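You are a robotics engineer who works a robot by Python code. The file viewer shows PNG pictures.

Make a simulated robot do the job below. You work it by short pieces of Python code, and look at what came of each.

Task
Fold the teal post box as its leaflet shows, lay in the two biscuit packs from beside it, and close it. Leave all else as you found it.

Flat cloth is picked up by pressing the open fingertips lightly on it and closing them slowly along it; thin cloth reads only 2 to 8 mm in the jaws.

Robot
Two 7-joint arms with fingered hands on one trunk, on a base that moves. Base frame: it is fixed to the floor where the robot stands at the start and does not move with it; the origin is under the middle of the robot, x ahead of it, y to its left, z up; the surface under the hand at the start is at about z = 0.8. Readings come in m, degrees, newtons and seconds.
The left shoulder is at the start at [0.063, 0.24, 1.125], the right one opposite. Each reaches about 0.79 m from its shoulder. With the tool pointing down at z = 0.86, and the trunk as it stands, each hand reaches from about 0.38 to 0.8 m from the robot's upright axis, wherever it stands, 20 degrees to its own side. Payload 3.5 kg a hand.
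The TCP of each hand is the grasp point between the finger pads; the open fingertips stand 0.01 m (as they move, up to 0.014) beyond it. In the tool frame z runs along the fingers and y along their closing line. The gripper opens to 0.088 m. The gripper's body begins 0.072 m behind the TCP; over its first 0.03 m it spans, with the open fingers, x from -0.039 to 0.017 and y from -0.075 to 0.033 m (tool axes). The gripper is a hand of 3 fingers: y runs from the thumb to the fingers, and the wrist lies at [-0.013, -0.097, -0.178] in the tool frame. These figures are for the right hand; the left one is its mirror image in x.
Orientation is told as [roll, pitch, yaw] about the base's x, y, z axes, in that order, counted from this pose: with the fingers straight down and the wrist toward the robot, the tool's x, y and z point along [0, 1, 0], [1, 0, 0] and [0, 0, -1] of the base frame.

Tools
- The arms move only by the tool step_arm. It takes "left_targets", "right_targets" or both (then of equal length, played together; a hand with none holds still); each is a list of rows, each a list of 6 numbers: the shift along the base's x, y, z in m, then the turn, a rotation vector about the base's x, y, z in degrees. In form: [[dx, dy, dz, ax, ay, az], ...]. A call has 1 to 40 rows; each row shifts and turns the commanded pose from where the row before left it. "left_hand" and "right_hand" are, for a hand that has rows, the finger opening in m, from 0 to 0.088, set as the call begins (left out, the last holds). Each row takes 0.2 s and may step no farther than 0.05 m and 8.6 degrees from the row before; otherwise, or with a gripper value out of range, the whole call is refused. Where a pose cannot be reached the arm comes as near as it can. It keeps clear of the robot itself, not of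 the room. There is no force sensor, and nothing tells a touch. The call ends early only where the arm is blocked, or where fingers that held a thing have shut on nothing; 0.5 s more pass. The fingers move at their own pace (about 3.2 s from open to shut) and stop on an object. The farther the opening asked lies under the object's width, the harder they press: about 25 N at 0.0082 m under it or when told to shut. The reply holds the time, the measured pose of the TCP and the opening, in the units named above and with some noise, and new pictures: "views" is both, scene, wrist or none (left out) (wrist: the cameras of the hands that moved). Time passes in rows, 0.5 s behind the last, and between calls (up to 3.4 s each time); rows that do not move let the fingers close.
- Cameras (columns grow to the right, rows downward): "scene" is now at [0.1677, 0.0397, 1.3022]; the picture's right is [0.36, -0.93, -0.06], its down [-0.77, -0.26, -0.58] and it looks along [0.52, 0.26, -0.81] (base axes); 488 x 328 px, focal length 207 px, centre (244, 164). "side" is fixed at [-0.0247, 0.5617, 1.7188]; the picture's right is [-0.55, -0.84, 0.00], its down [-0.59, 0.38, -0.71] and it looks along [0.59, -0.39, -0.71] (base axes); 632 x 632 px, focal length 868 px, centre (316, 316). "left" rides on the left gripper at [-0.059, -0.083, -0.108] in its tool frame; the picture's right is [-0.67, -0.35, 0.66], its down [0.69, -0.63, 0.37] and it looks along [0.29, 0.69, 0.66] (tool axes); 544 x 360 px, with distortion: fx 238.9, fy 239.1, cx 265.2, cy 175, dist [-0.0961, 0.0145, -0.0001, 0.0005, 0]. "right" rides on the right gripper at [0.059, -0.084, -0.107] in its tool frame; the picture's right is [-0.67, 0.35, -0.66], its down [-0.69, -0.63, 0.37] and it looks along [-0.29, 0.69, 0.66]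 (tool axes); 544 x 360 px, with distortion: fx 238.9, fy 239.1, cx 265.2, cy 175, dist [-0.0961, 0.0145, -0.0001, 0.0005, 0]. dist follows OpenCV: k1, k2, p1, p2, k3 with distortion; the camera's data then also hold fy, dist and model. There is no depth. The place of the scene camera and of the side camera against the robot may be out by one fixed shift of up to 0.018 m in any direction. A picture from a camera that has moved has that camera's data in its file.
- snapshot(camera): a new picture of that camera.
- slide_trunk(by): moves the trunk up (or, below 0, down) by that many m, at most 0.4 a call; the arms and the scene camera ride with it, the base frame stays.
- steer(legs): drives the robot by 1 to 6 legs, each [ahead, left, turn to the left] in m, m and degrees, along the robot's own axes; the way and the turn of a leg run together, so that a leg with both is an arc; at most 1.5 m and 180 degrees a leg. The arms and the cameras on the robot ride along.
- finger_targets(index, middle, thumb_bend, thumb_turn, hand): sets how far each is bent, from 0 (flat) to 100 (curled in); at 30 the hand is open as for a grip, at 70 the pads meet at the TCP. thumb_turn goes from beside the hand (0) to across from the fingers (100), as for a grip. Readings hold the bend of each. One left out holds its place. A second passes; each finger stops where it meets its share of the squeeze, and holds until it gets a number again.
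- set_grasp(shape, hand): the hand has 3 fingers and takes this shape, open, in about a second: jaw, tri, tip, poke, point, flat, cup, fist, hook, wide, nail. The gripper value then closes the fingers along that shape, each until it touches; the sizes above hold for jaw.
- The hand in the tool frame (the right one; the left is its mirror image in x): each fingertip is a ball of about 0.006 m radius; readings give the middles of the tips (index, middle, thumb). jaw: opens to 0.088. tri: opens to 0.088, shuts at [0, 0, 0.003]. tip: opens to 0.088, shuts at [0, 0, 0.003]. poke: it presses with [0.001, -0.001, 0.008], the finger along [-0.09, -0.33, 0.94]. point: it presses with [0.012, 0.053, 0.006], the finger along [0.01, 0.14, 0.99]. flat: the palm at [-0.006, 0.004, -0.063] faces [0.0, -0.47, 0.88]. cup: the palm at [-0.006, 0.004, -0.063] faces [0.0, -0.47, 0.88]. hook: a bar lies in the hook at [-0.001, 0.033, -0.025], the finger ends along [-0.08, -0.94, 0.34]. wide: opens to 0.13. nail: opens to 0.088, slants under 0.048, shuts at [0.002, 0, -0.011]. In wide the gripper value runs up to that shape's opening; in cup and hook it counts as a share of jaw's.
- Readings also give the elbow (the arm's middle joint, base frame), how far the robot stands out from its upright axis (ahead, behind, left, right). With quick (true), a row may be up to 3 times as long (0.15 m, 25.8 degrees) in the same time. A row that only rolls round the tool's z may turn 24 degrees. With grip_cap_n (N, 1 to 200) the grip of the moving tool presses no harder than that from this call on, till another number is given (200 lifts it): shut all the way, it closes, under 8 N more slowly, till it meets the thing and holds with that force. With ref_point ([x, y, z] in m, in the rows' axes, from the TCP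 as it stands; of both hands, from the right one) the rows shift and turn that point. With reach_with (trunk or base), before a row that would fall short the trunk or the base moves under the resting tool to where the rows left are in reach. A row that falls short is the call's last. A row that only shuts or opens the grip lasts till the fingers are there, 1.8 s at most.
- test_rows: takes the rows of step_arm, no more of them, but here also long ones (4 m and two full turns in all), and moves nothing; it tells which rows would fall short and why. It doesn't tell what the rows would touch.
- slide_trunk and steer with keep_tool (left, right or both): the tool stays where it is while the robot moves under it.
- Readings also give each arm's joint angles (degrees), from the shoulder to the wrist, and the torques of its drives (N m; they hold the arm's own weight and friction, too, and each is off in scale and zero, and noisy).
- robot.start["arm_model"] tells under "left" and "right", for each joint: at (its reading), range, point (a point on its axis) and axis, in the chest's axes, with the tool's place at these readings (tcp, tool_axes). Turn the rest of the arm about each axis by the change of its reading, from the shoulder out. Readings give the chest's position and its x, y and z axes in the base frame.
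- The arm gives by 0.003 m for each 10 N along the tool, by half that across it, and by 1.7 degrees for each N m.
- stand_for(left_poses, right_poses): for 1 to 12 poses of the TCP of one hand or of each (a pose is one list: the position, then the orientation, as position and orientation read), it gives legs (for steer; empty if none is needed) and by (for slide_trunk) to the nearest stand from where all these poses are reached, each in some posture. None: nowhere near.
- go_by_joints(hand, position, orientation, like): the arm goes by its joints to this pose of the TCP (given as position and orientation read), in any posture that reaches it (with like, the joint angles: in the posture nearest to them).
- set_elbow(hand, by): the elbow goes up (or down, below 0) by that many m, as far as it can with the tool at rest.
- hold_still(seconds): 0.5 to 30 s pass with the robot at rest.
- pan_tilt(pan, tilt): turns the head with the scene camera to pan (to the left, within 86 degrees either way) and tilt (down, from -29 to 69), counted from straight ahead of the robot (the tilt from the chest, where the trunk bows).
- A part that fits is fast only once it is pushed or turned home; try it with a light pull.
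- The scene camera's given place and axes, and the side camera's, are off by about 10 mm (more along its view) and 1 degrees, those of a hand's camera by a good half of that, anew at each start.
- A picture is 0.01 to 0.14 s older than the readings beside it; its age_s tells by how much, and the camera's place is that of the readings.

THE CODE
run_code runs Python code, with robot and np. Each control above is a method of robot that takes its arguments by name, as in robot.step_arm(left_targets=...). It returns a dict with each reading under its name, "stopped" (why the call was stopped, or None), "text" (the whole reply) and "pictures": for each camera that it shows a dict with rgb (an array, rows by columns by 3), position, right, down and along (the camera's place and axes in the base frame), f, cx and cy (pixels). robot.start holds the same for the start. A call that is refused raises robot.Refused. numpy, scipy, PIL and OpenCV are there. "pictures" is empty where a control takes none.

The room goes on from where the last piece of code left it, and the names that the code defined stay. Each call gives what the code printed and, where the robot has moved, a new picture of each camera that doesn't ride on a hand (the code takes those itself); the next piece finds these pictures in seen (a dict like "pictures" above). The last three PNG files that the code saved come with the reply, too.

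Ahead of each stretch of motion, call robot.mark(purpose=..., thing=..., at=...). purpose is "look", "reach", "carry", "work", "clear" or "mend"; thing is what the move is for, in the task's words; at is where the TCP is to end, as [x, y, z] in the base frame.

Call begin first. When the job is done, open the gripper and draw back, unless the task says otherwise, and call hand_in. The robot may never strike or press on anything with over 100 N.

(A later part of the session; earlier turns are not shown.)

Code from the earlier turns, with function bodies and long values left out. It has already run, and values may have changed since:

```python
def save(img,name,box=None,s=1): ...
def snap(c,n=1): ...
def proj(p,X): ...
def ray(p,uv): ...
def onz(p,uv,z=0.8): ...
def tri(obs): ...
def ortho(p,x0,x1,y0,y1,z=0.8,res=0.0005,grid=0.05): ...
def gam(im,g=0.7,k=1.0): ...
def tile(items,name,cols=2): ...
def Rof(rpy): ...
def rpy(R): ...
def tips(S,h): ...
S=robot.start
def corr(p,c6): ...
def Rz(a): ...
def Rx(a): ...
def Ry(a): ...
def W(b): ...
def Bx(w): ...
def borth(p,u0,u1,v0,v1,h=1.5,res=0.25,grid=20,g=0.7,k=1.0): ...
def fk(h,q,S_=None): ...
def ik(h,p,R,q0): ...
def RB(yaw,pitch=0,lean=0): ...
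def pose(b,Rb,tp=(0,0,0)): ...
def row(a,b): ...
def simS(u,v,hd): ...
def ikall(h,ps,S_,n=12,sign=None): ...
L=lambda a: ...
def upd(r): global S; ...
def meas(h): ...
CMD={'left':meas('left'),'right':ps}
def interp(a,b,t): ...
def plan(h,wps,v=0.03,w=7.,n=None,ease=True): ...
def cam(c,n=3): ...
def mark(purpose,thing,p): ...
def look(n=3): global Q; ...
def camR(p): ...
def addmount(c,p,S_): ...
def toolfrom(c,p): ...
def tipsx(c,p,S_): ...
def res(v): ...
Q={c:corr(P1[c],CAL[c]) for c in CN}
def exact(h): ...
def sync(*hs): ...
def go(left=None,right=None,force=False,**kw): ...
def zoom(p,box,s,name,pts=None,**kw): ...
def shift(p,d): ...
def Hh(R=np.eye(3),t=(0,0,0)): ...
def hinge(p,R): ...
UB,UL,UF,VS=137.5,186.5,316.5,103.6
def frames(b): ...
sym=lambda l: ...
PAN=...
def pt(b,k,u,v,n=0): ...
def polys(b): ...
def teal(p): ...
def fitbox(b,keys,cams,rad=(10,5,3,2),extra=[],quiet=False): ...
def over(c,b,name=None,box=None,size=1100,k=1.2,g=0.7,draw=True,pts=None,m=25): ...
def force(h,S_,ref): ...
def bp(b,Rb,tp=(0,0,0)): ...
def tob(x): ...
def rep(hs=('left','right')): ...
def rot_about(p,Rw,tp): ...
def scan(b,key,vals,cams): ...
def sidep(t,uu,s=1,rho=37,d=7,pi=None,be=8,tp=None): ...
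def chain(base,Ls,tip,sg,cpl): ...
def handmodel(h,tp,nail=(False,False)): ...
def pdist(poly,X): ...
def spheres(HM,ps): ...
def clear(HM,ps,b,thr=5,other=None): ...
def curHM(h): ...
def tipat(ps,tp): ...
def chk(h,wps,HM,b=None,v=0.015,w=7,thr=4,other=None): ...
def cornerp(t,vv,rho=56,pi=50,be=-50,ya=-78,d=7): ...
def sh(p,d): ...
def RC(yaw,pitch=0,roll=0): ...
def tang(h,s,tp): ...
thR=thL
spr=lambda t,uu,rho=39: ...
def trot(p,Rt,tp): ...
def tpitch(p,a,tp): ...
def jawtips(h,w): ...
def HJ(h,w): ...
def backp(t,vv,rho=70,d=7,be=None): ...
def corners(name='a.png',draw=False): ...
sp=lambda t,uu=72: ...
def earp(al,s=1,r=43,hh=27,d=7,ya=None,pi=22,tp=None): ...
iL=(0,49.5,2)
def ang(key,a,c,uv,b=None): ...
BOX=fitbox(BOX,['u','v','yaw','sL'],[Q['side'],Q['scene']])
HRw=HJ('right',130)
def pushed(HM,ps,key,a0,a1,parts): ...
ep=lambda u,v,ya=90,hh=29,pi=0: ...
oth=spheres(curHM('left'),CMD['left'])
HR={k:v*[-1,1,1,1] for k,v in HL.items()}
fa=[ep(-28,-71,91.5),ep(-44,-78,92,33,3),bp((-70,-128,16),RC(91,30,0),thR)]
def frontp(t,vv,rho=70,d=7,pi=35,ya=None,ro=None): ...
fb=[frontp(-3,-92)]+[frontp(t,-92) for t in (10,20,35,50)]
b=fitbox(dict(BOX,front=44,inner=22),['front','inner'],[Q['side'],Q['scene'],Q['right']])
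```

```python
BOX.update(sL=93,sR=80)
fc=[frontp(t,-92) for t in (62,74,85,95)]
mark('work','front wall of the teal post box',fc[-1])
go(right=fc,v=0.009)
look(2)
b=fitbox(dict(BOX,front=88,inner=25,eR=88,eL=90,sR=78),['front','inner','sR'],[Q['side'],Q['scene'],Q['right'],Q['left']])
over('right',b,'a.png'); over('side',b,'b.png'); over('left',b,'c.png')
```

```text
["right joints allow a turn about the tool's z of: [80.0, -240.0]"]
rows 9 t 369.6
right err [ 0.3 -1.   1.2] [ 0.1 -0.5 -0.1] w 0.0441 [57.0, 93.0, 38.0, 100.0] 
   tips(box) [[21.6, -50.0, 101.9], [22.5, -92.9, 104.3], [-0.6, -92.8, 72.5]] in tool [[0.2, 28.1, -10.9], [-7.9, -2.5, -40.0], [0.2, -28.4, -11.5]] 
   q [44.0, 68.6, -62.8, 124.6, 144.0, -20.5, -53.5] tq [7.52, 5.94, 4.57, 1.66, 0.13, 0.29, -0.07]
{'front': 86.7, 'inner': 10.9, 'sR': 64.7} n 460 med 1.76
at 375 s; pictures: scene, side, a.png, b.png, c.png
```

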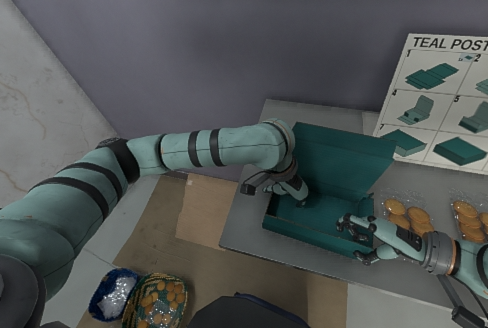

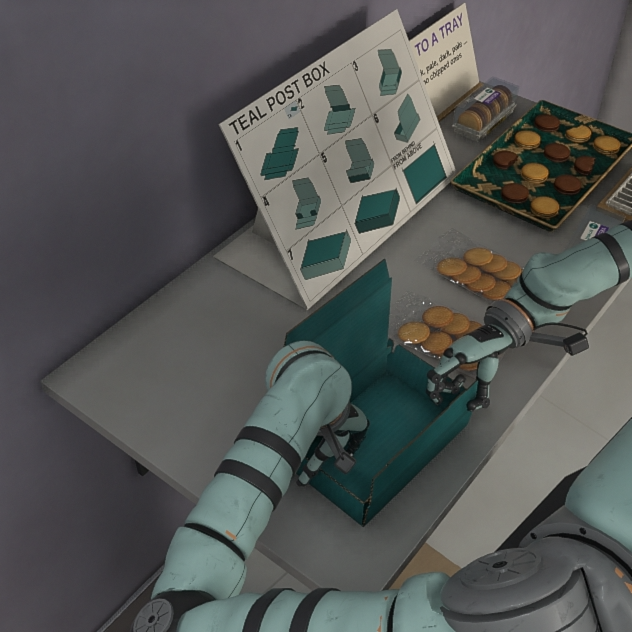

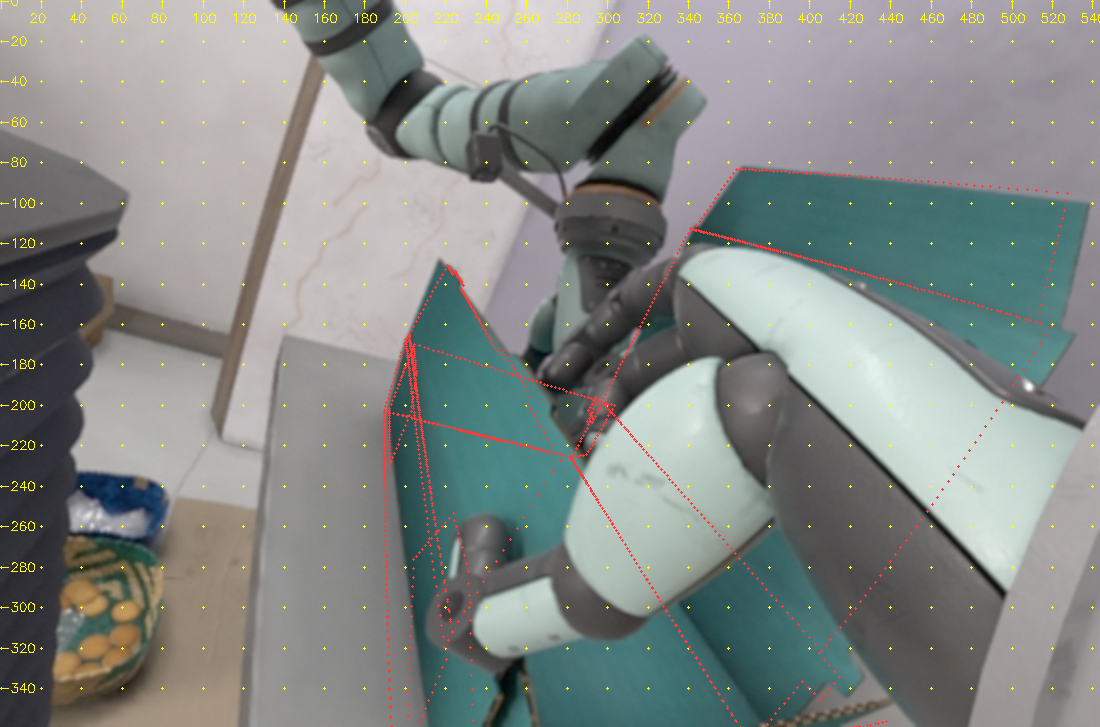

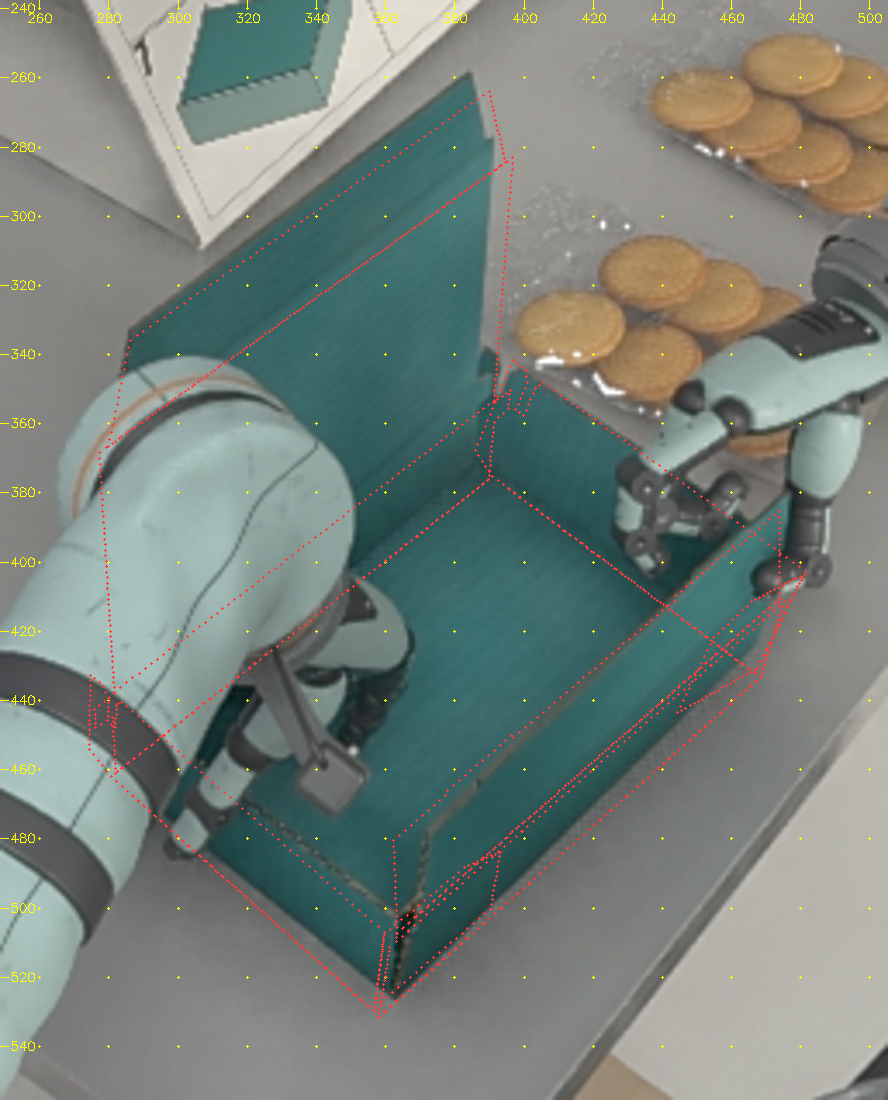

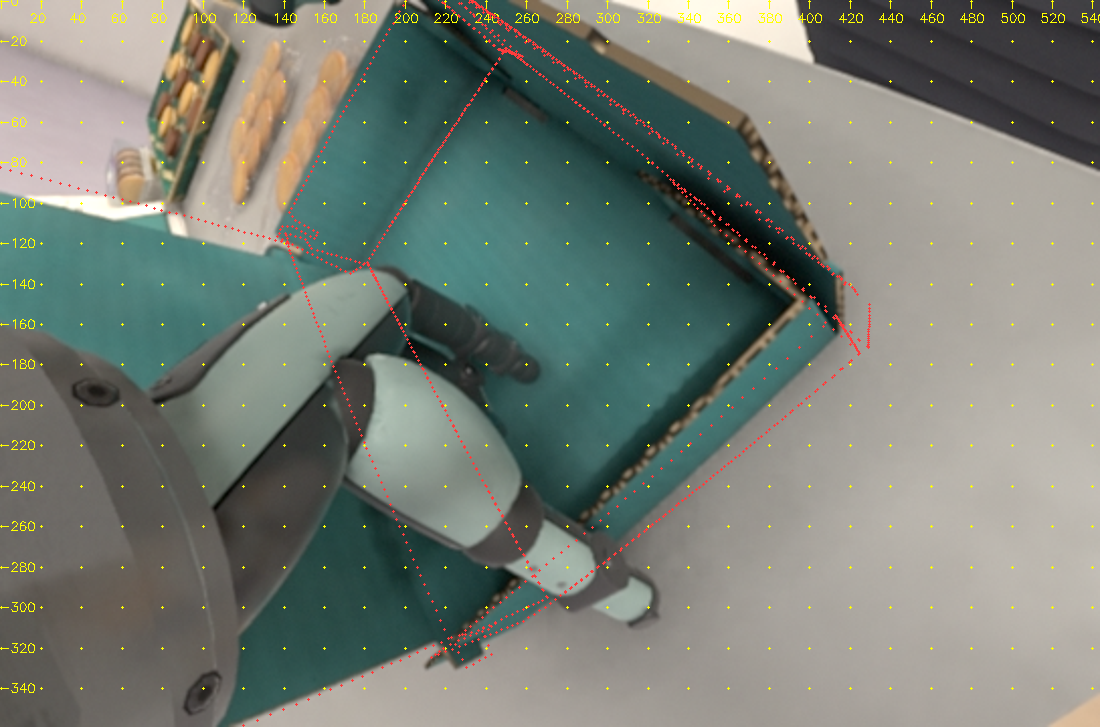

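```python
b=fitbox(dict(BOX,u=-86,v=-11.5,yaw=2.5,front=80,inner=18,eR=88,eL=90,sR=74),['u','v','yaw','front','inner','sR','back'],[Q['side'],Q['scene'],Q['right'],Q['left']])
b=fitbox(b,['u','v','yaw','front','inner','sR','back'],[Q['side'],Q['scene'],Q['right'],Q['left']],rad=(4,3,2))
over('right',b,'a.png'); over('side',b,'b.png'); over('left',b,'c.png')
```

```text
{'u': -83.2, 'v': -14.3, 'yaw': 1.7, 'front': 86.0, 'inner': 4.2, 'sR': 71.9, 'back': 89.9} n 727 med 0.6
{'u': -83.2, 'v': -14.3, 'yaw': 1.7, 'front': 86.1, 'inner': 4.0, 'sR': 72.0, 'back': 89.9} n 728 med 0.61
at 375 s; pictures: a.png, b.png, c.png
```

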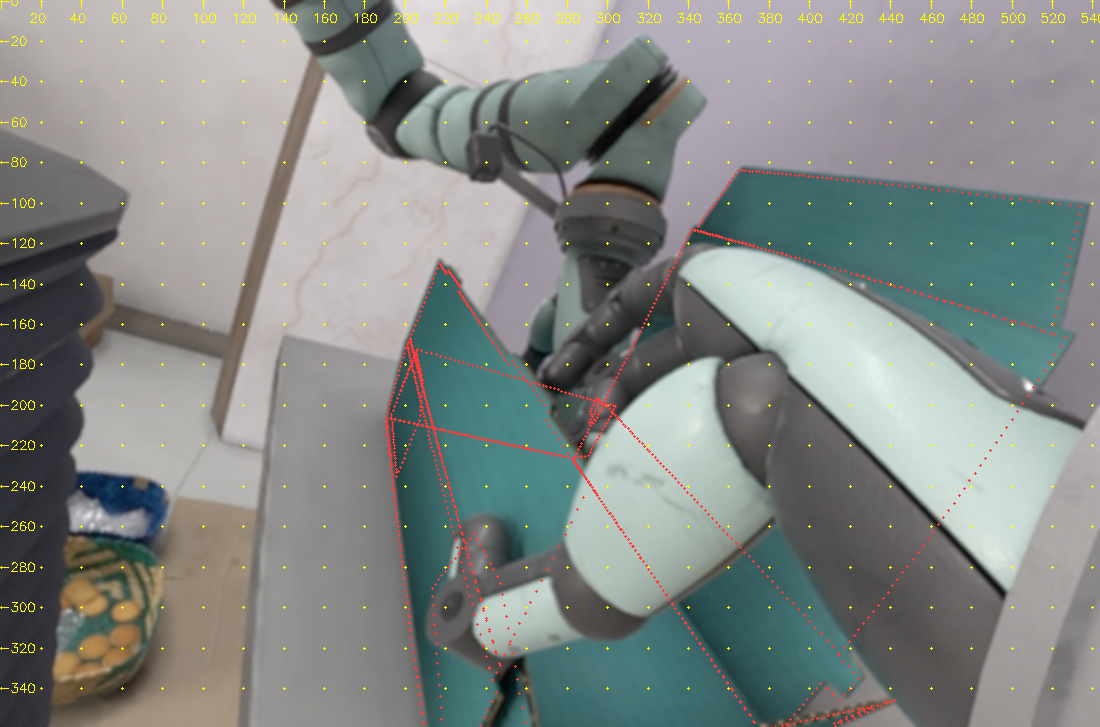

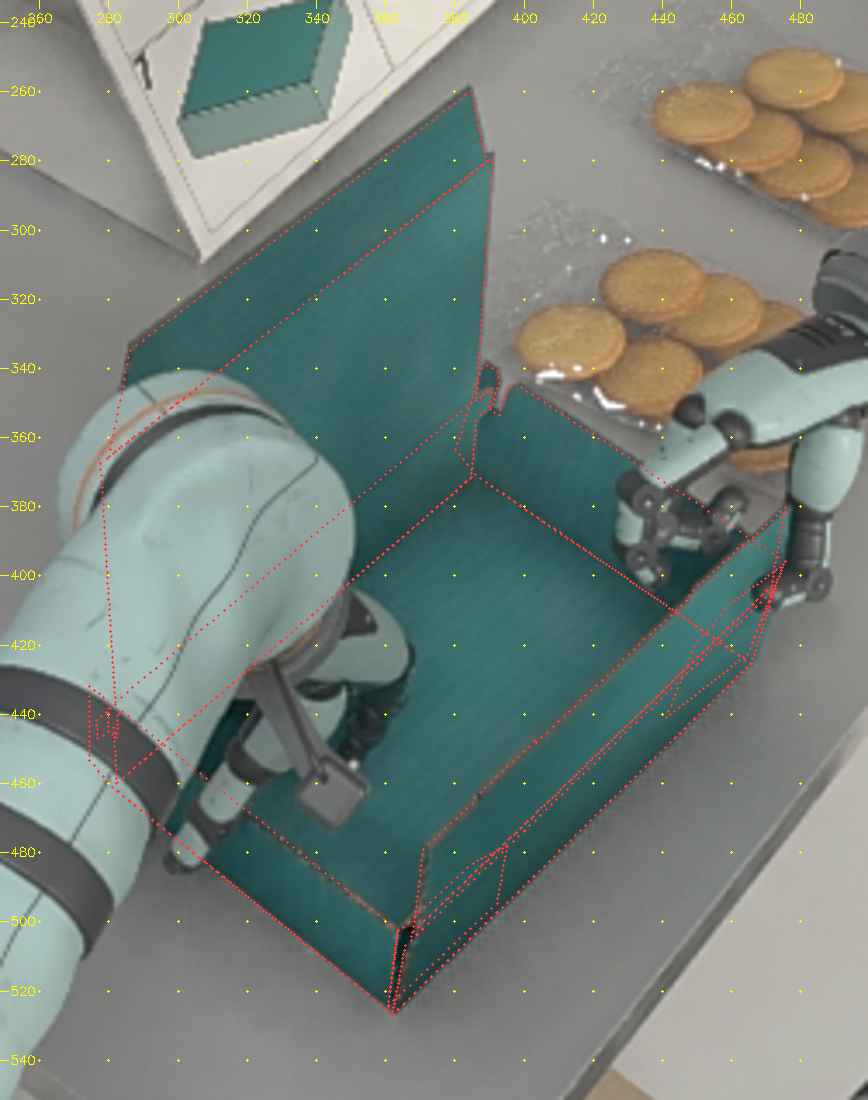

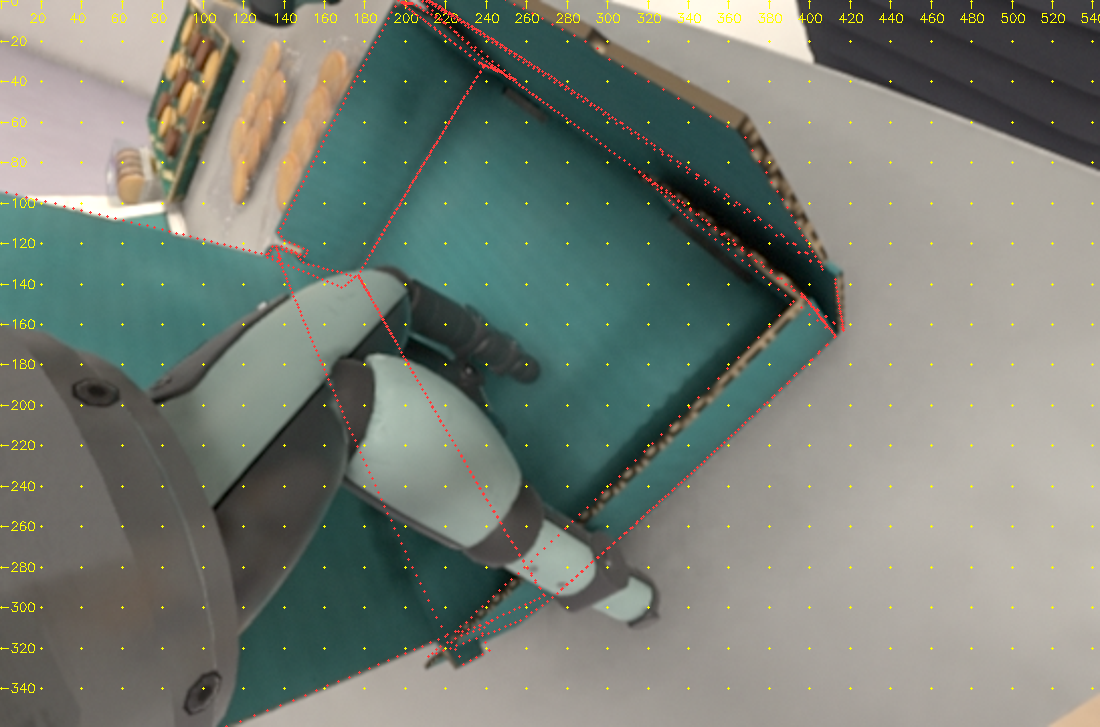

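```python
BOX.update(b)
oth=spheres(curHM('left'),CMD['left'])
print(np.round(tob(tipat(CMD['right'],thR)),1) if np.abs(tipat(CMD['right'],thR)).max()<3 else tipat(CMD['right'],thR))
sp=lambda t,uu,rho=37,d=7,pi=22,ro=-6: bp((uu,-(VS+rho*np.cos(np.radians(t))+d*np.sin(np.radians(t))),0.9+rho*np.sin(np.radians(t))-d*np.cos(np.radians(t))),RC(90,pi,ro),thR)
m1=[frontp(75,-86),frontp(62,-90),frontp(54,-104),bp((-38,-126,52),RC(87,32,10),thR),bp((-5,-137,48),RC(88,28,4),thR),bp((70,-135,38),RC(90,23,-5),thR)]
m2=[sp(72,76),sp(83,76),sp(93,76)]
chk('right',m1,HR,dict(BOX,front=56),other=oth)
print(clear(HR,m2[-1],dict(BOX,front=56,sR=93),10,oth))
go(right=m1+m2,test=True)
mark('mend','right side of the teal post box',m2[-1])
go(right=m1,v=0.016,quiet=True); tq0=S['right_joint torques']
go(right=m2,v=0.005); print(force('right',S,tq0)); rep(['left'])
look(2)
b=dict(BOX,sR=92); b['front']=scan(b,'front',np.arange(30,90,4.),[Q['side'],Q['scene']])
b=fitbox(b,['u','v','yaw','front','inner','sR','back'],[Q['side'],Q['scene'],Q['right'],Q['left']])
over('right',b,'a.png'); over('side',b,'b.png'); over('left',b,'c.png')
```

```text
[-10.7 -83.9  71.2]
  right 2 / 15 ['thumb5/inner+ 3']
  right 3 / 15 ['thumb8/inner+ -7']
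  right 4 / 15 ['thumb11/inner- -1']
['thumb11/sR- 0']
10 every row is in reach
right fingertips at the last pose, as now bent (base frame): [[0.519, 0.084, 0.86], [0.535, 0.048, 0.876], [0.534, 0.034, 0.838]]
["right joints allow a turn about the tool's z of: [20.0, -210.0]"]
["right joints allow a turn about the tool's z of: [20.0, -220.0]"]
rows 8 t 383.8
right err [ 0.5 -1.9  0.8] [ 0.3 -0.2  0.1] w 0.0443 [57.0, 93.0, 38.0, 100.0] 
   tips(box) [[74.0, -58.0, 59.6], [80.4, -97.3, 75.7], [76.8, -110.8, 37.9]] in tool [[0.2, 28.1, -10.9], [-7.9, -2.5, -40.0], [-0.2, -29.1, -10.7]] 
   q [52.9, 61.9, -62.7, 109.9, 127.8, -38.7, -59.1] tq [10.03, 4.45, 5.58, 2.13, 0.49, 0.3, 0.1]
[-1.5982 -4.7039  0.7244]
left err [ 0.2 -1.4  1.9] [-0.4  0.  -0.2] w 0.0752 [39.0, 93.0, 34.0, 97.0] 
   tips(box) [[81.6, 36.7, 9.4], [84.8, 64.2, 61.9], [83.5, 121.8, 35.9]] in tool [[-0.2, 38.1, 3.3], [7.0, -2.5, -39.4], [0.2, -51.0, 0.5]] 
   q [56.1, 41.9, -54.0, 112.7, 91.4, -91.6, 7.4] tq [9.41, 4.49, 3.85, 1.12, 0.07, -0.18, 0.06]
{'u': -82.7, 'v': -14.3, 'yaw': 1.9, 'front': 44.0, 'inner': 4.1, 'sR': 93.7, 'back': 90.0} n 614 med 0.47
at 390 s; pictures: scene, side, a.png, b.png, c.png
```

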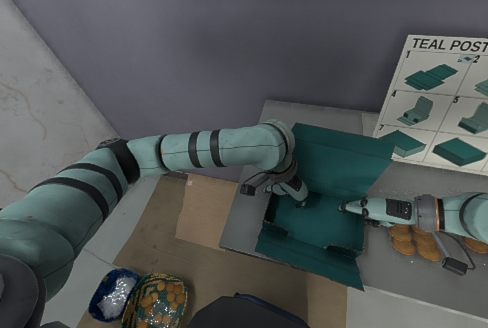

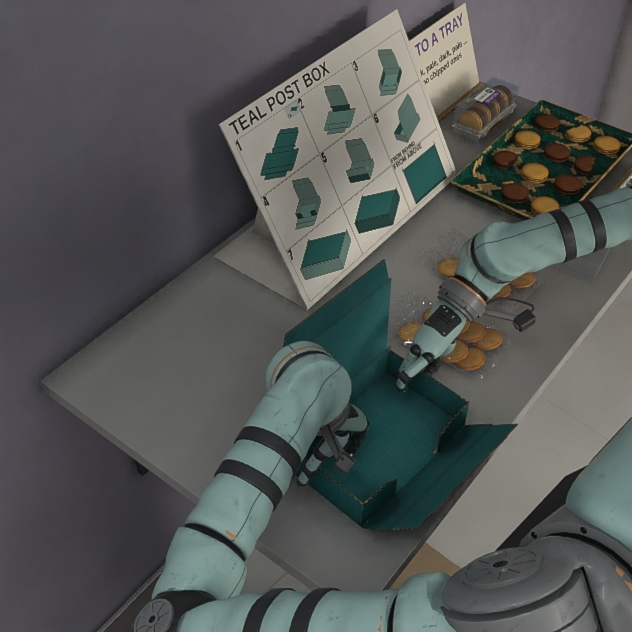

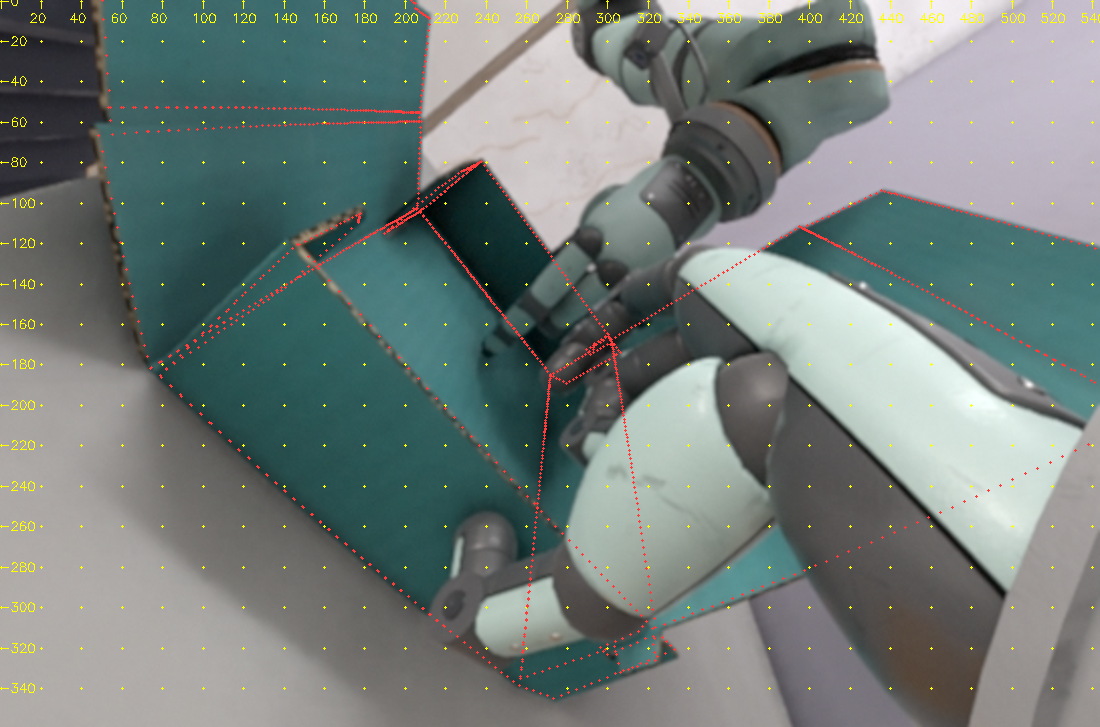

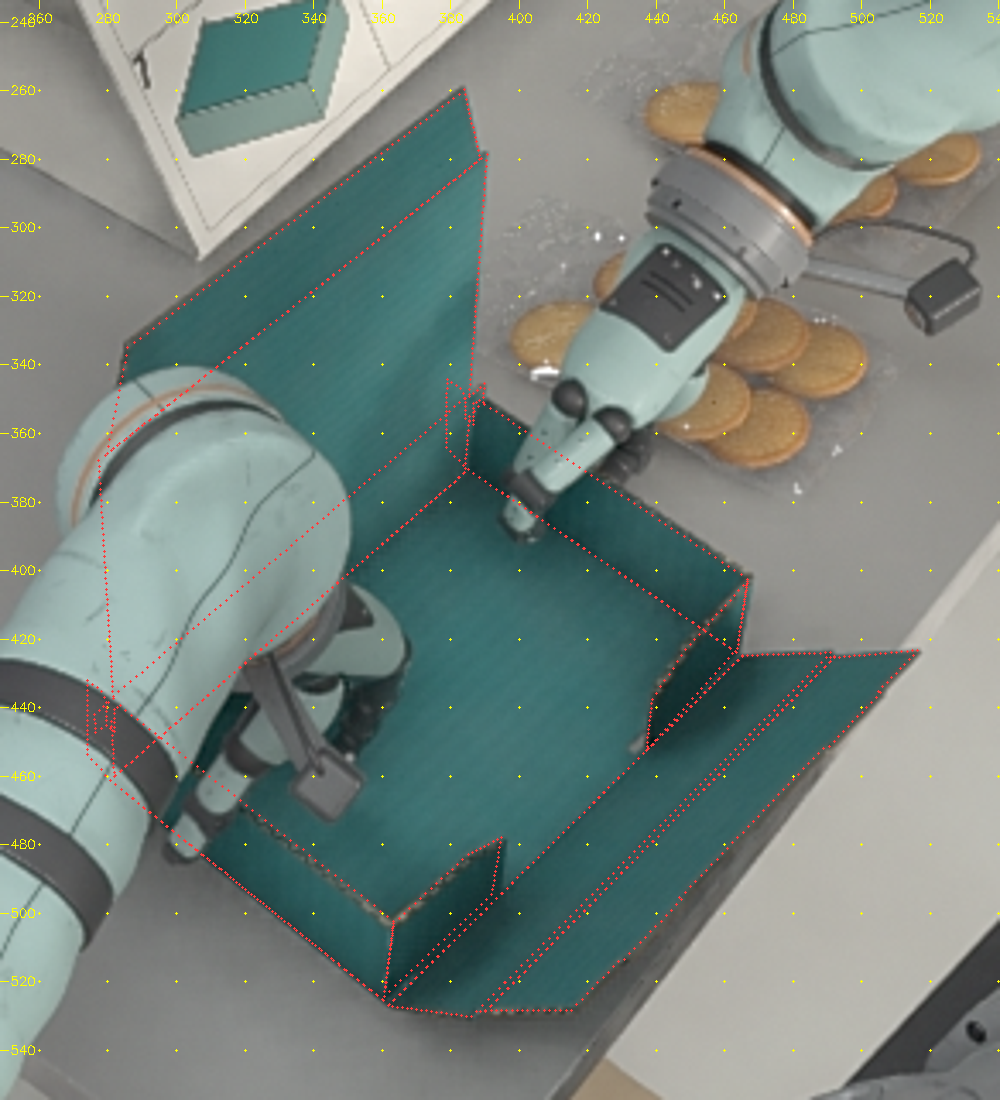

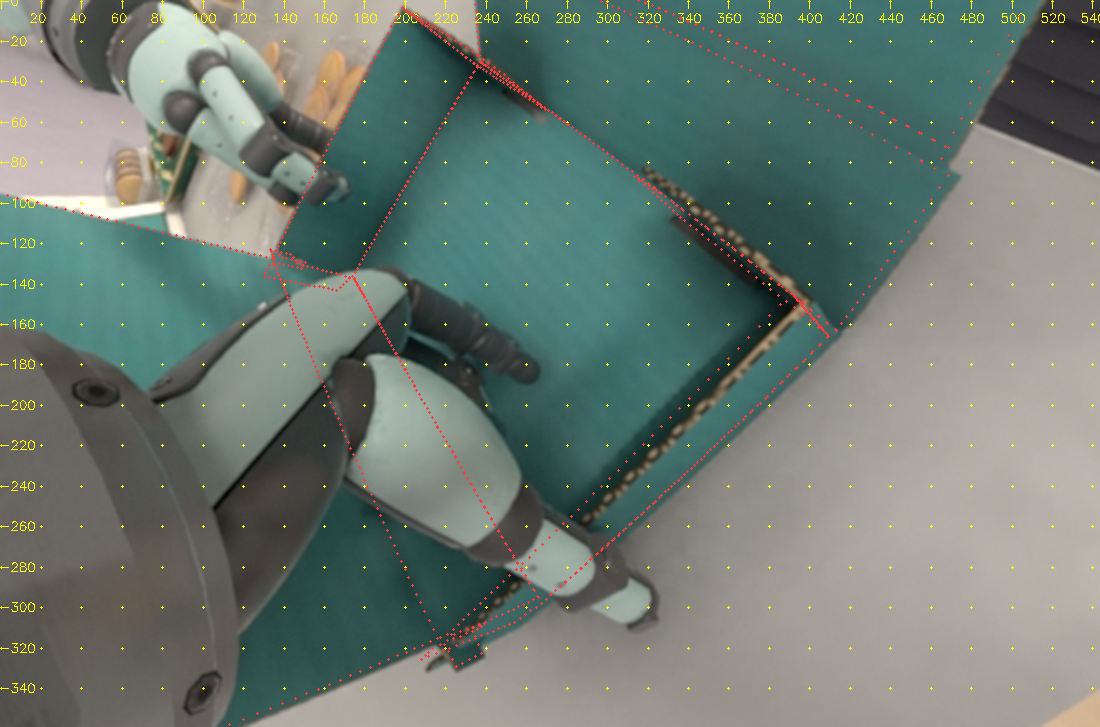

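```python
BOX.update(b); BOX.update(sL=91,eL=88,eR=89)
B0=dict(BOX)
def moved(p,b0,b1):
    Rw=Rz(b1['yaw']-b0['yaw']); c0=W((b0['u'],b0['v'],0)); c1=W((b1['u'],b1['v'],0)); return c1+Rw@(p[0]-c0),Rw@p[1]
B1=dict(BOX,u=25,v=10,yaw=4)
l1=sh(rot_about(CMD['left'],Rx(-5),(0,-44,-15)),(0,-4.5,0))
print(tipat(CMD['left'],iL),tipat(l1,iL))
l2=moved(l1,B0,B1); r2=moved(CMD['right'],B0,B1)
go(left=[l1,l2],right=[r2],test=True)
BOX.update(B1)
w_=24; HJ24=HJ('right',w_); mt=jawtips('right',w_)[1]
rp=lambda u,h,ya,pi,v=0,ro=0,tp=mt: bp((u,v,h),RC(ya,pi,ro),tp)
lh2=bp((86,26,5.3),RC(-90,-16,5),iL); oth=spheres(HJ('left',88),lh2)
ra=[sh(r2,(0,-15,12)),bp((10,-150,95),RC(80,18,-4),thR),rp(-95,85,60,12,-70),rp(-100,50,48,10,5)]
rb=[rp(-88,50,46,10,5),rp(-66,67,38,10,5),rp(-40,78,28,10,5),rp(-12,82,18,10,5),rp(14,83,8,10,2),rp(32,68,2,8,0),rp(35,50,0,5,-4),rp(28,32,0,0,-6),rp(13,20,0,0,-6)]
go(right=[r2]+ra+rb,test=True)
for p in ra+rb[:1]: print(clear(HJ24,p,BOX,8,oth))
def solve_ang(p,key,b,a0,a1,HM=HJ24,parts=('index','middle')):
    s=np.concatenate([spheres(HM,p)[k] for k in parts])
    for a in np.arange(a1,a0,-1.):
        T=frames(dict(b,**{key:a}))['inner']; X=(s[:,:3]-T[:3,3])@T[:3,:3]; d=pdist(PAN['inner'],X)-s[:,3]-.75
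        if d.min()<0: i=np.argmin(d); return a,int(i),round(X[i,0])
for p in rb[:4]: print('front',solve_ang(p,'front',BOX,30,100),[c for c in clear(HJ24,p,BOX,4,oth) if 'other' in c])
for p in rb[3:]: print('inner',solve_ang(p,'inner',dict(BOX,front=90),0,185),[c for c in clear(HJ24,p,dict(BOX,front=90,inner=90),4,oth) if 'other' in c or 'thumb' in c])
BOX.update(B0)
```

```text
[81.1 26.6  5.3] [81.1 18.7 12.9]
6 every row is in reach
left fingertips at the last pose, as now bent (base frame): [[0.603, 0.22, 0.813], [0.597, 0.252, 0.864], [0.58, 0.304, 0.833]]
right fingertips at the last pose, as now bent (base frame): [[0.62, 0.134, 0.86], [0.637, 0.098, 0.876], [0.637, 0.084, 0.839]]
27 every row is in reach
right fingertips at the last pose, as now bent (base frame): [[0.555, 0.177, 0.837], [0.528, 0.161, 0.866], [0.501, 0.161, 0.838]]
['thumb11/sR- 1']
[]
[]
[]
['middle9/inner- 3']
front (np.float64(41.0), 27, -108) []
front (np.float64(58.0), 27, -106) []
front (np.float64(74.0), 27, -104) []
front (np.float64(91.0), 28, -98) []
inner (np.float64(6.0), 28, -98) []
inner (np.float64(37.0), 29, -99) []
inner (np.float64(75.0), 35, -86) []
inner (np.float64(107.0), 35, -84) ['index/other.index 12', 'thumb11/front- -6', 'thumb10/inner+ -1']
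inner (np.float64(142.0), 35, -84) ['thumb11/front- 1']
inner (np.float64(177.0), 35, -84) []
at 393 s; pictures: scene, side
```

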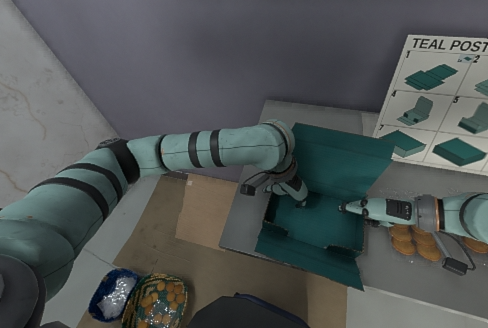

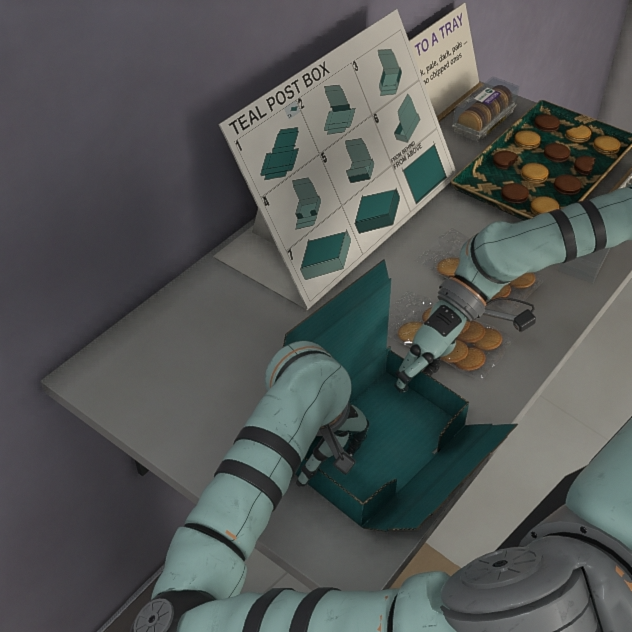

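```python
mark('carry','teal post box',r2)
go(left=[l1],v=0.004,nmin=2,quiet=True); print(force('right',S,tq0),S['left_fingertips'],S['right_fingertips'])
go(left=[l2],right=[r2],v=0.012)
BOX.update(B1); look(2)
b=fitbox(BOX,['u','v','yaw','front','inner','sR','back'],[Q['side'],Q['scene'],Q['right'],Q['left']])
over('right',b,'a.png'); over('side',b,'b.png'); over('left',b,'c.png')
```

```text
["left joints allow a turn about the tool's z of: [240.0, -130.0]"]
[-1.493  -3.7091  2.2258] [[-0.0005, 0.0482, 0.0023], [0.007, -0.0025, -0.0394], [0.0002, -0.051, 0.0005]] [[0.0002, 0.0281, -0.0109], [-0.0079, -0.0025, -0.04], [-0.0002, -0.0291, -0.0107]]
["left joints allow a turn about the tool's z of: [220.0, -160.0]", "right joints allow a turn about the tool's z of: [40.0, -190.0]"]
rows 12 t 398.6
left err [-0.9 -0.5 -0.1] [ 0.2  0.  -0.2] w 0.0721 [32.0, 93.0, 38.0, 98.0] 
   tips(box) [[187.0, 42.9, 13.4], [189.5, 85.0, 63.8], [185.4, 135.6, 32.2]] in tool [[-0.6, 48.5, 1.4], [7.0, -2.5, -39.4], [-0.9, -46.1, 0.7]] 
   q [60.0, 38.9, -47.8, 89.1, 98.3, -86.2, -14.0] tq [12.81, 3.0, 5.14, 1.88, 0.29, 0.36, 0.08]
right err [ 0.8 -1.8  1.2] [ 0.1 -0.1 -0.2] w 0.044 [57.0, 93.0, 38.0, 100.0] 
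   tips(box) [[184.1, -34.7, 60.0], [191.7, -73.8, 76.2], [187.7, -87.4, 40.7]] in tool [[0.2, 28.1, -10.9], [-7.9, -2.5, -40.0], [0.2, -28.1, -12.8]] 
   q [62.7, 45.5, -59.9, 79.5, 140.5, -56.7, -64.6] tq [13.14, 4.0, 5.02, 2.51, 0.54, 0.38, 0.04]
{'u': 25.3, 'v': 11.5, 'yaw': 3.4, 'front': 45.1, 'inner': 1.2, 'sR': 91.3, 'back': 89.9} n 635 med 0.43
at 404 s; pictures: scene, side, a.png, b.png, c.png
```

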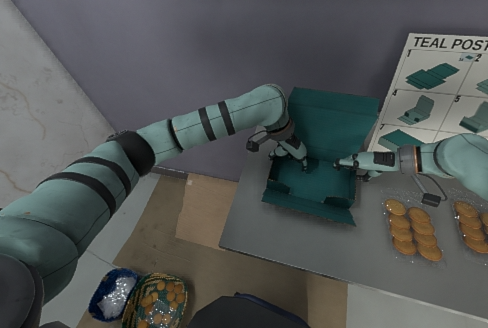

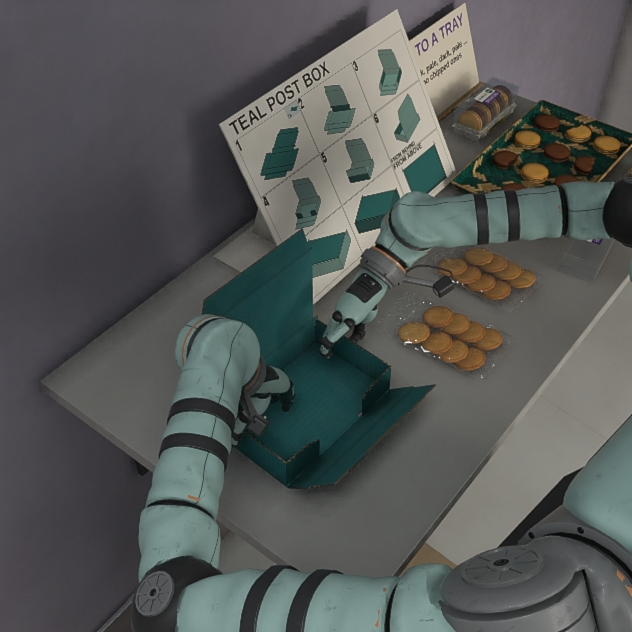

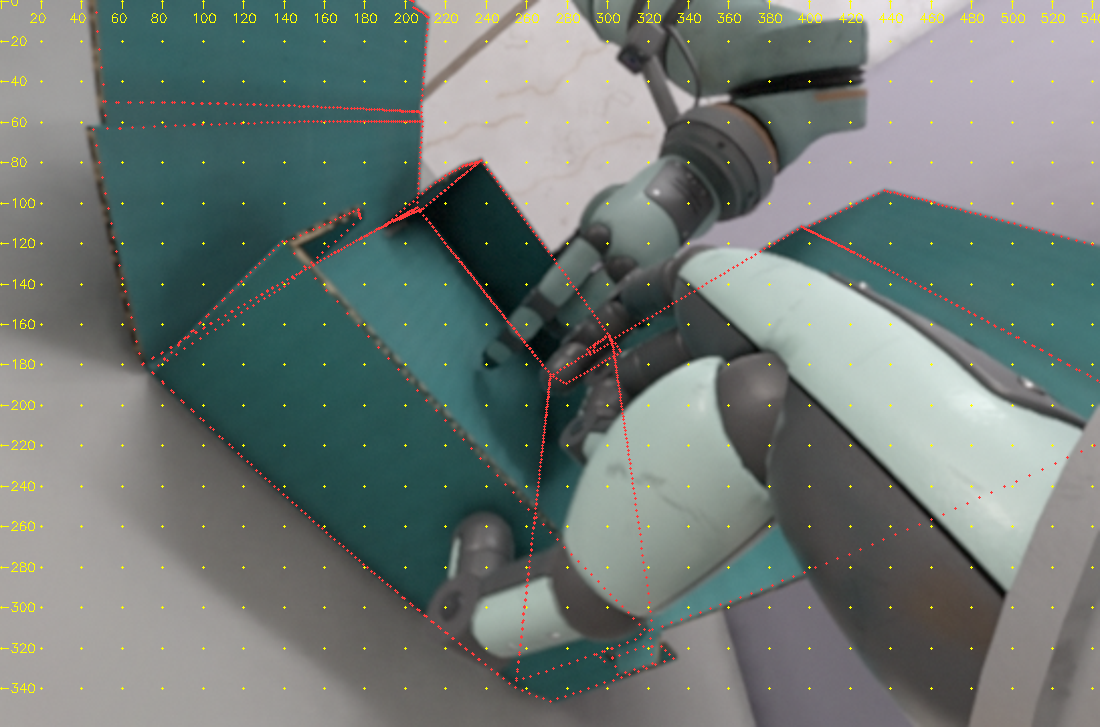

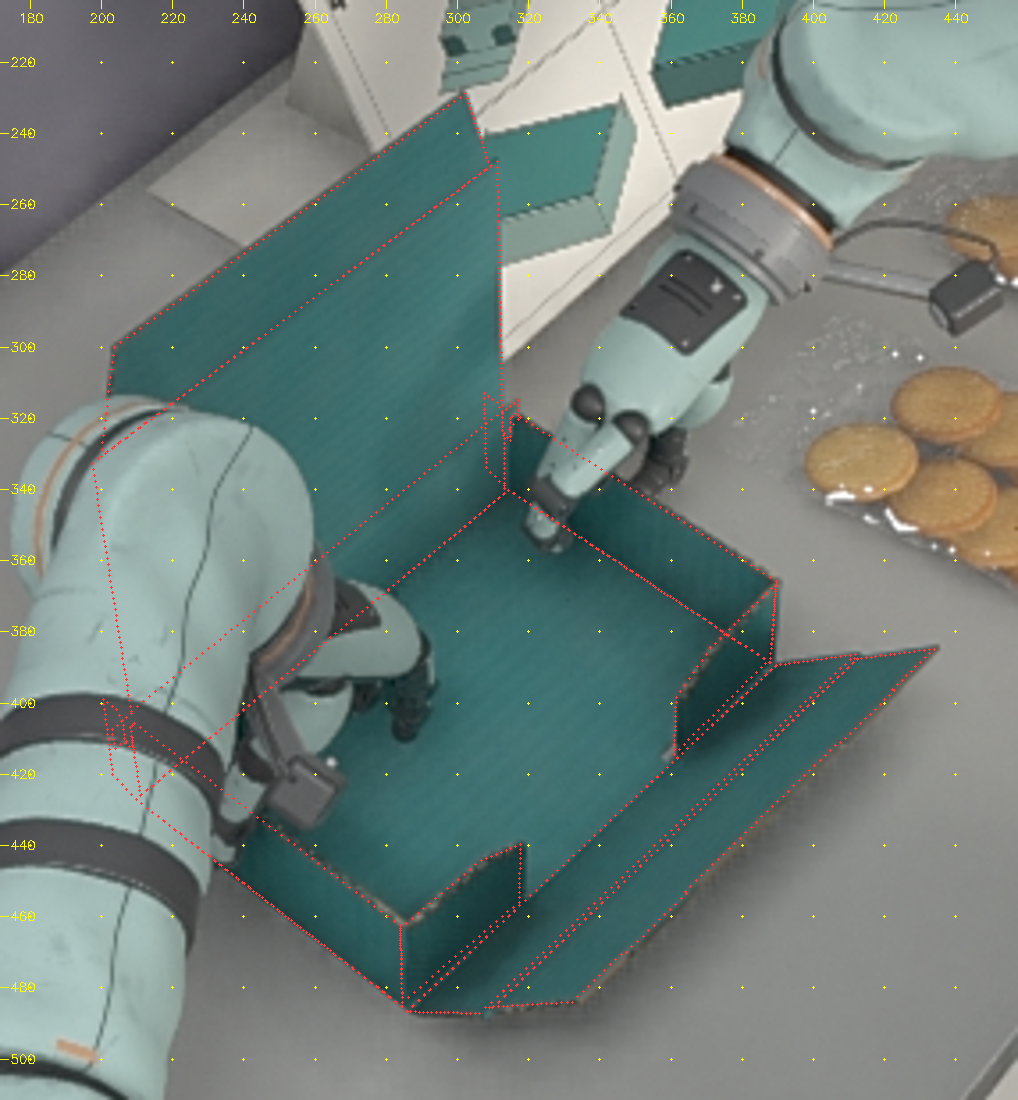

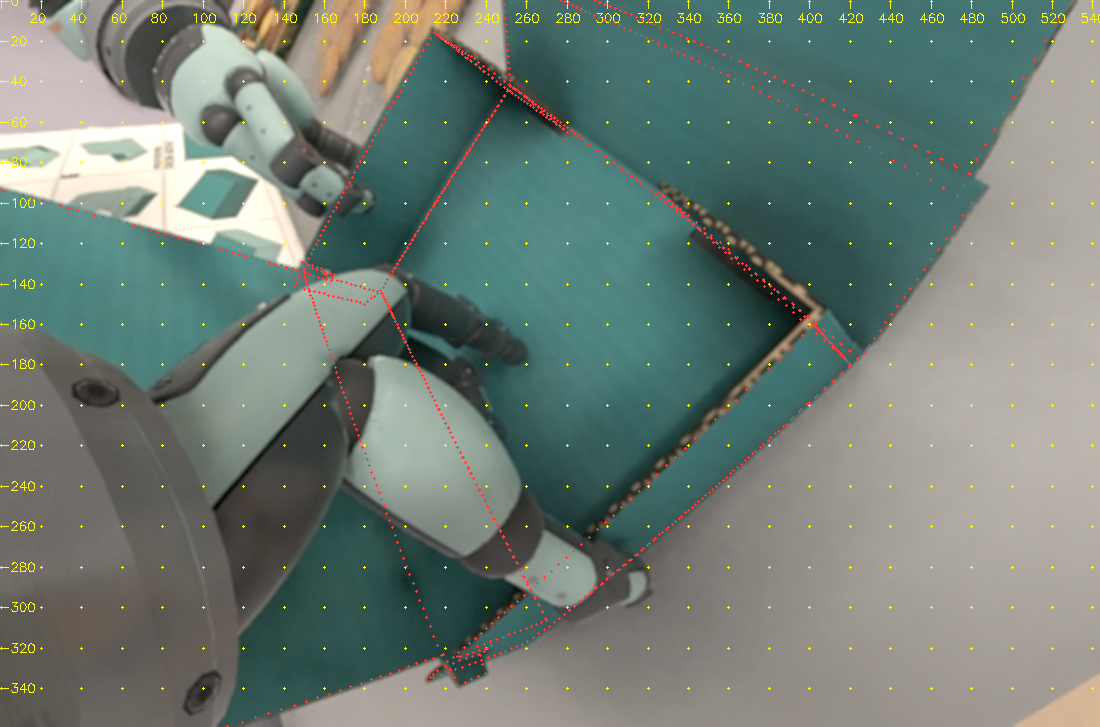

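```python
BOX.update(b)
lh2=bp((84,25,5.3),RC(-90,-16,5),iL)
mark('work','base of the teal post box (hold it down)',lh2)
upd(robot.set_grasp(shape='jaw',hand='left')); tl0=S['left_joint torques']
go(left=[lh2],v=0.004); print('L force',force('left',S,tl0))
w_=40; HJ40=HJ('right',w_); mt=jawtips('right',w_)[1]
rp=lambda u,h,ya,pi,v=0,ro=0,tp=mt: bp((u,v,h),RC(ya,pi,ro),tp)
oth=spheres(curHM('left'),CMD['left'])
ra=[bp((62,-122,62),RC(88,22,-6),thR),bp((0,-130,88),RC(80,18,-4),thR),rp(-92,92,60,12,-45),rp(-103,68,52,10,-8),rp(-100,48,48,10,10)]
for w__ in (130,90,40): print(w__); chk('right',ra,HJ('right',w__),BOX,thr=6,other=oth)
go(right=ra,test=True)
mark('reach','inner wall of the teal post box',ra[-1])
upd(robot.set_grasp(shape='wide',hand='right')); print(S['right_width'])
```

```text
["left joints allow a turn about the tool's z of: [130.0, -160.0]"]
rows 3 t 406.9
left err [-1.1 -1.3  3.3] [-0.7  0.  -0.1] w 0.0801 [30.0, 29.0, 35.0, 97.0] 
   tips(box) [[78.0, 23.9, 9.0], [92.5, 22.1, 9.6], [80.8, 117.7, 35.2]] in tool [[-4.8, 49.1, 1.8], [9.7, 51.0, 2.0], [0.3, -48.2, 1.6]] 
   q [61.9, 37.8, -49.3, 87.5, 97.8, -90.2, -8.7] tq [10.11, 5.02, 3.29, 1.06, -0.27, -0.22, 0.08]
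L force [ 0.9955 -3.3083  3.4591]
130
  right 21 / 23 ['middle17/inner+ 6']
  right 22 / 23 ['index17/inner- 6', 'middle17/inner+ -2']
  right 23 / 23 ['index17/inner- 4', 'middle17/inner- -5']
90
  right 23 / 23 ['middle11/inner- 6']
40
  right 1 / 23 ['thumb11/sR- -6']
  right 2 / 23 ['thumb11/sR- -1']
  right 3 / 23 ['thumb11/sR- 5']
  right 12 / 23 ['thumb11/inner+ 6']
  right 13 / 23 ['thumb11/inner+ 1']
12 every row is in reach
right fingertips at the last pose, as now bent (base frame): [[0.427, 0.154, 0.866], [0.418, 0.119, 0.889], [0.402, 0.104, 0.857]]
0.1289
at 408 s; pictures: scene, side
```

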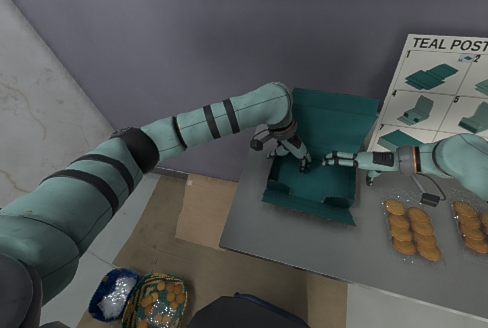

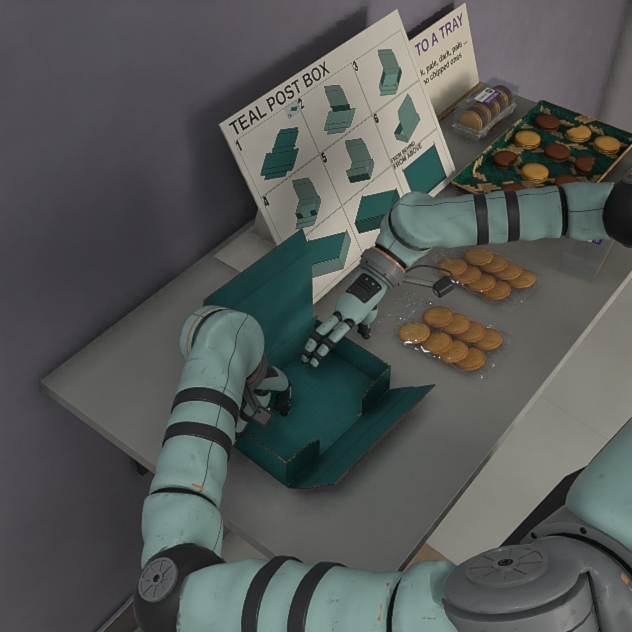

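```python
ra=[bp((62,-124,64),RC(88,22,-6),thR),bp((0,-128,94),RC(80,18,-4),thR),rp(-90,100,60,12,-45),rp(-104,72,52,10,-8),rp(-100,48,48,10,12)]
rb=[rp(-88,50,46,10,13),rp(-66,67,38,10,14),rp(-40,78,28,10,15),rp(-14,82,18,10,15)]
go(right=ra+rb,test=True)
go(right=ra,rh=0.040,nmin=17,quiet=True); print(S['right_width'],S['right_fingertips']); tq0=S['right_joint torques']
mark('work','front wall of the teal post box',rb[-1])
go(right=rb,v=0.010,w=5); rep(['left'])
look(2)
b=fitbox(dict(BOX,front=86,inner=4),['u','v','yaw','front','inner','sR'],[Q['side'],Q['scene'],Q['right'],Q['left']])
over('right',b,'a.png'); over('side',b,'b.png'); over('left',b,'c.png')
```

```text
18 every row is in reach
right fingertips at the last pose, as now bent (base frame): [[0.54, 0.213, 0.908], [0.548, 0.201, 0.907], [0.43, 0.133, 0.883]]
["right joints allow a turn about the tool's z of: [70.0, -300.0]"]
0.0396 [[0.0045, 0.0261, 0.0028], [-0.0102, 0.0254, 0.0023], [0.0, -0.0271, 0.0033]]
["right joints allow a turn about the tool's z of: [40.0, -320.0]"]
rows 12 t 416.1
right err [ 0.6 -0.8  1.1] [-0.2 -0.1  0.2] w 0.0396 [52.0, 52.0, 52.0, 100.0] 
   tips(box) [[-18.1, 27.0, 86.3], [-14.2, 14.6, 86.1], [-66.4, 6.3, 76.6]] in tool [[4.5, 26.1, 2.8], [-8.5, 25.9, 3.0], [0.0, -27.1, 3.3]] 
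   q [57.8, 25.3, -61.9, 126.5, 53.1, -117.9, 106.5] tq [9.25, 1.06, 4.38, 2.25, -0.55, -0.19, 0.07]
left err [0.2 0.  3.5] [-0.6 -0.1  0.1] w 0.0805 [30.0, 30.0, 36.0, 97.0] 
   tips(box) [[79.6, 25.2, 9.2], [94.1, 25.2, 9.5], [82.0, 120.4, 36.7]] in tool [[-4.8, 49.1, 1.8], [9.7, 49.4, 2.8], [0.4, -49.9, 0.9]] 
   q [61.9, 37.8, -49.3, 87.3, 97.6, -90.1, -8.8] tq [9.77, 3.95, 2.27, 1.03, 0.01, -0.35, 0.09]
{'u': 25.5, 'v': 12.6, 'yaw': 3.6, 'front': 86.4, 'inner': 10.4, 'sR': 91.6} n 697 med 0.37
at 422 s; pictures: scene, side, a.png, b.png, c.png
```

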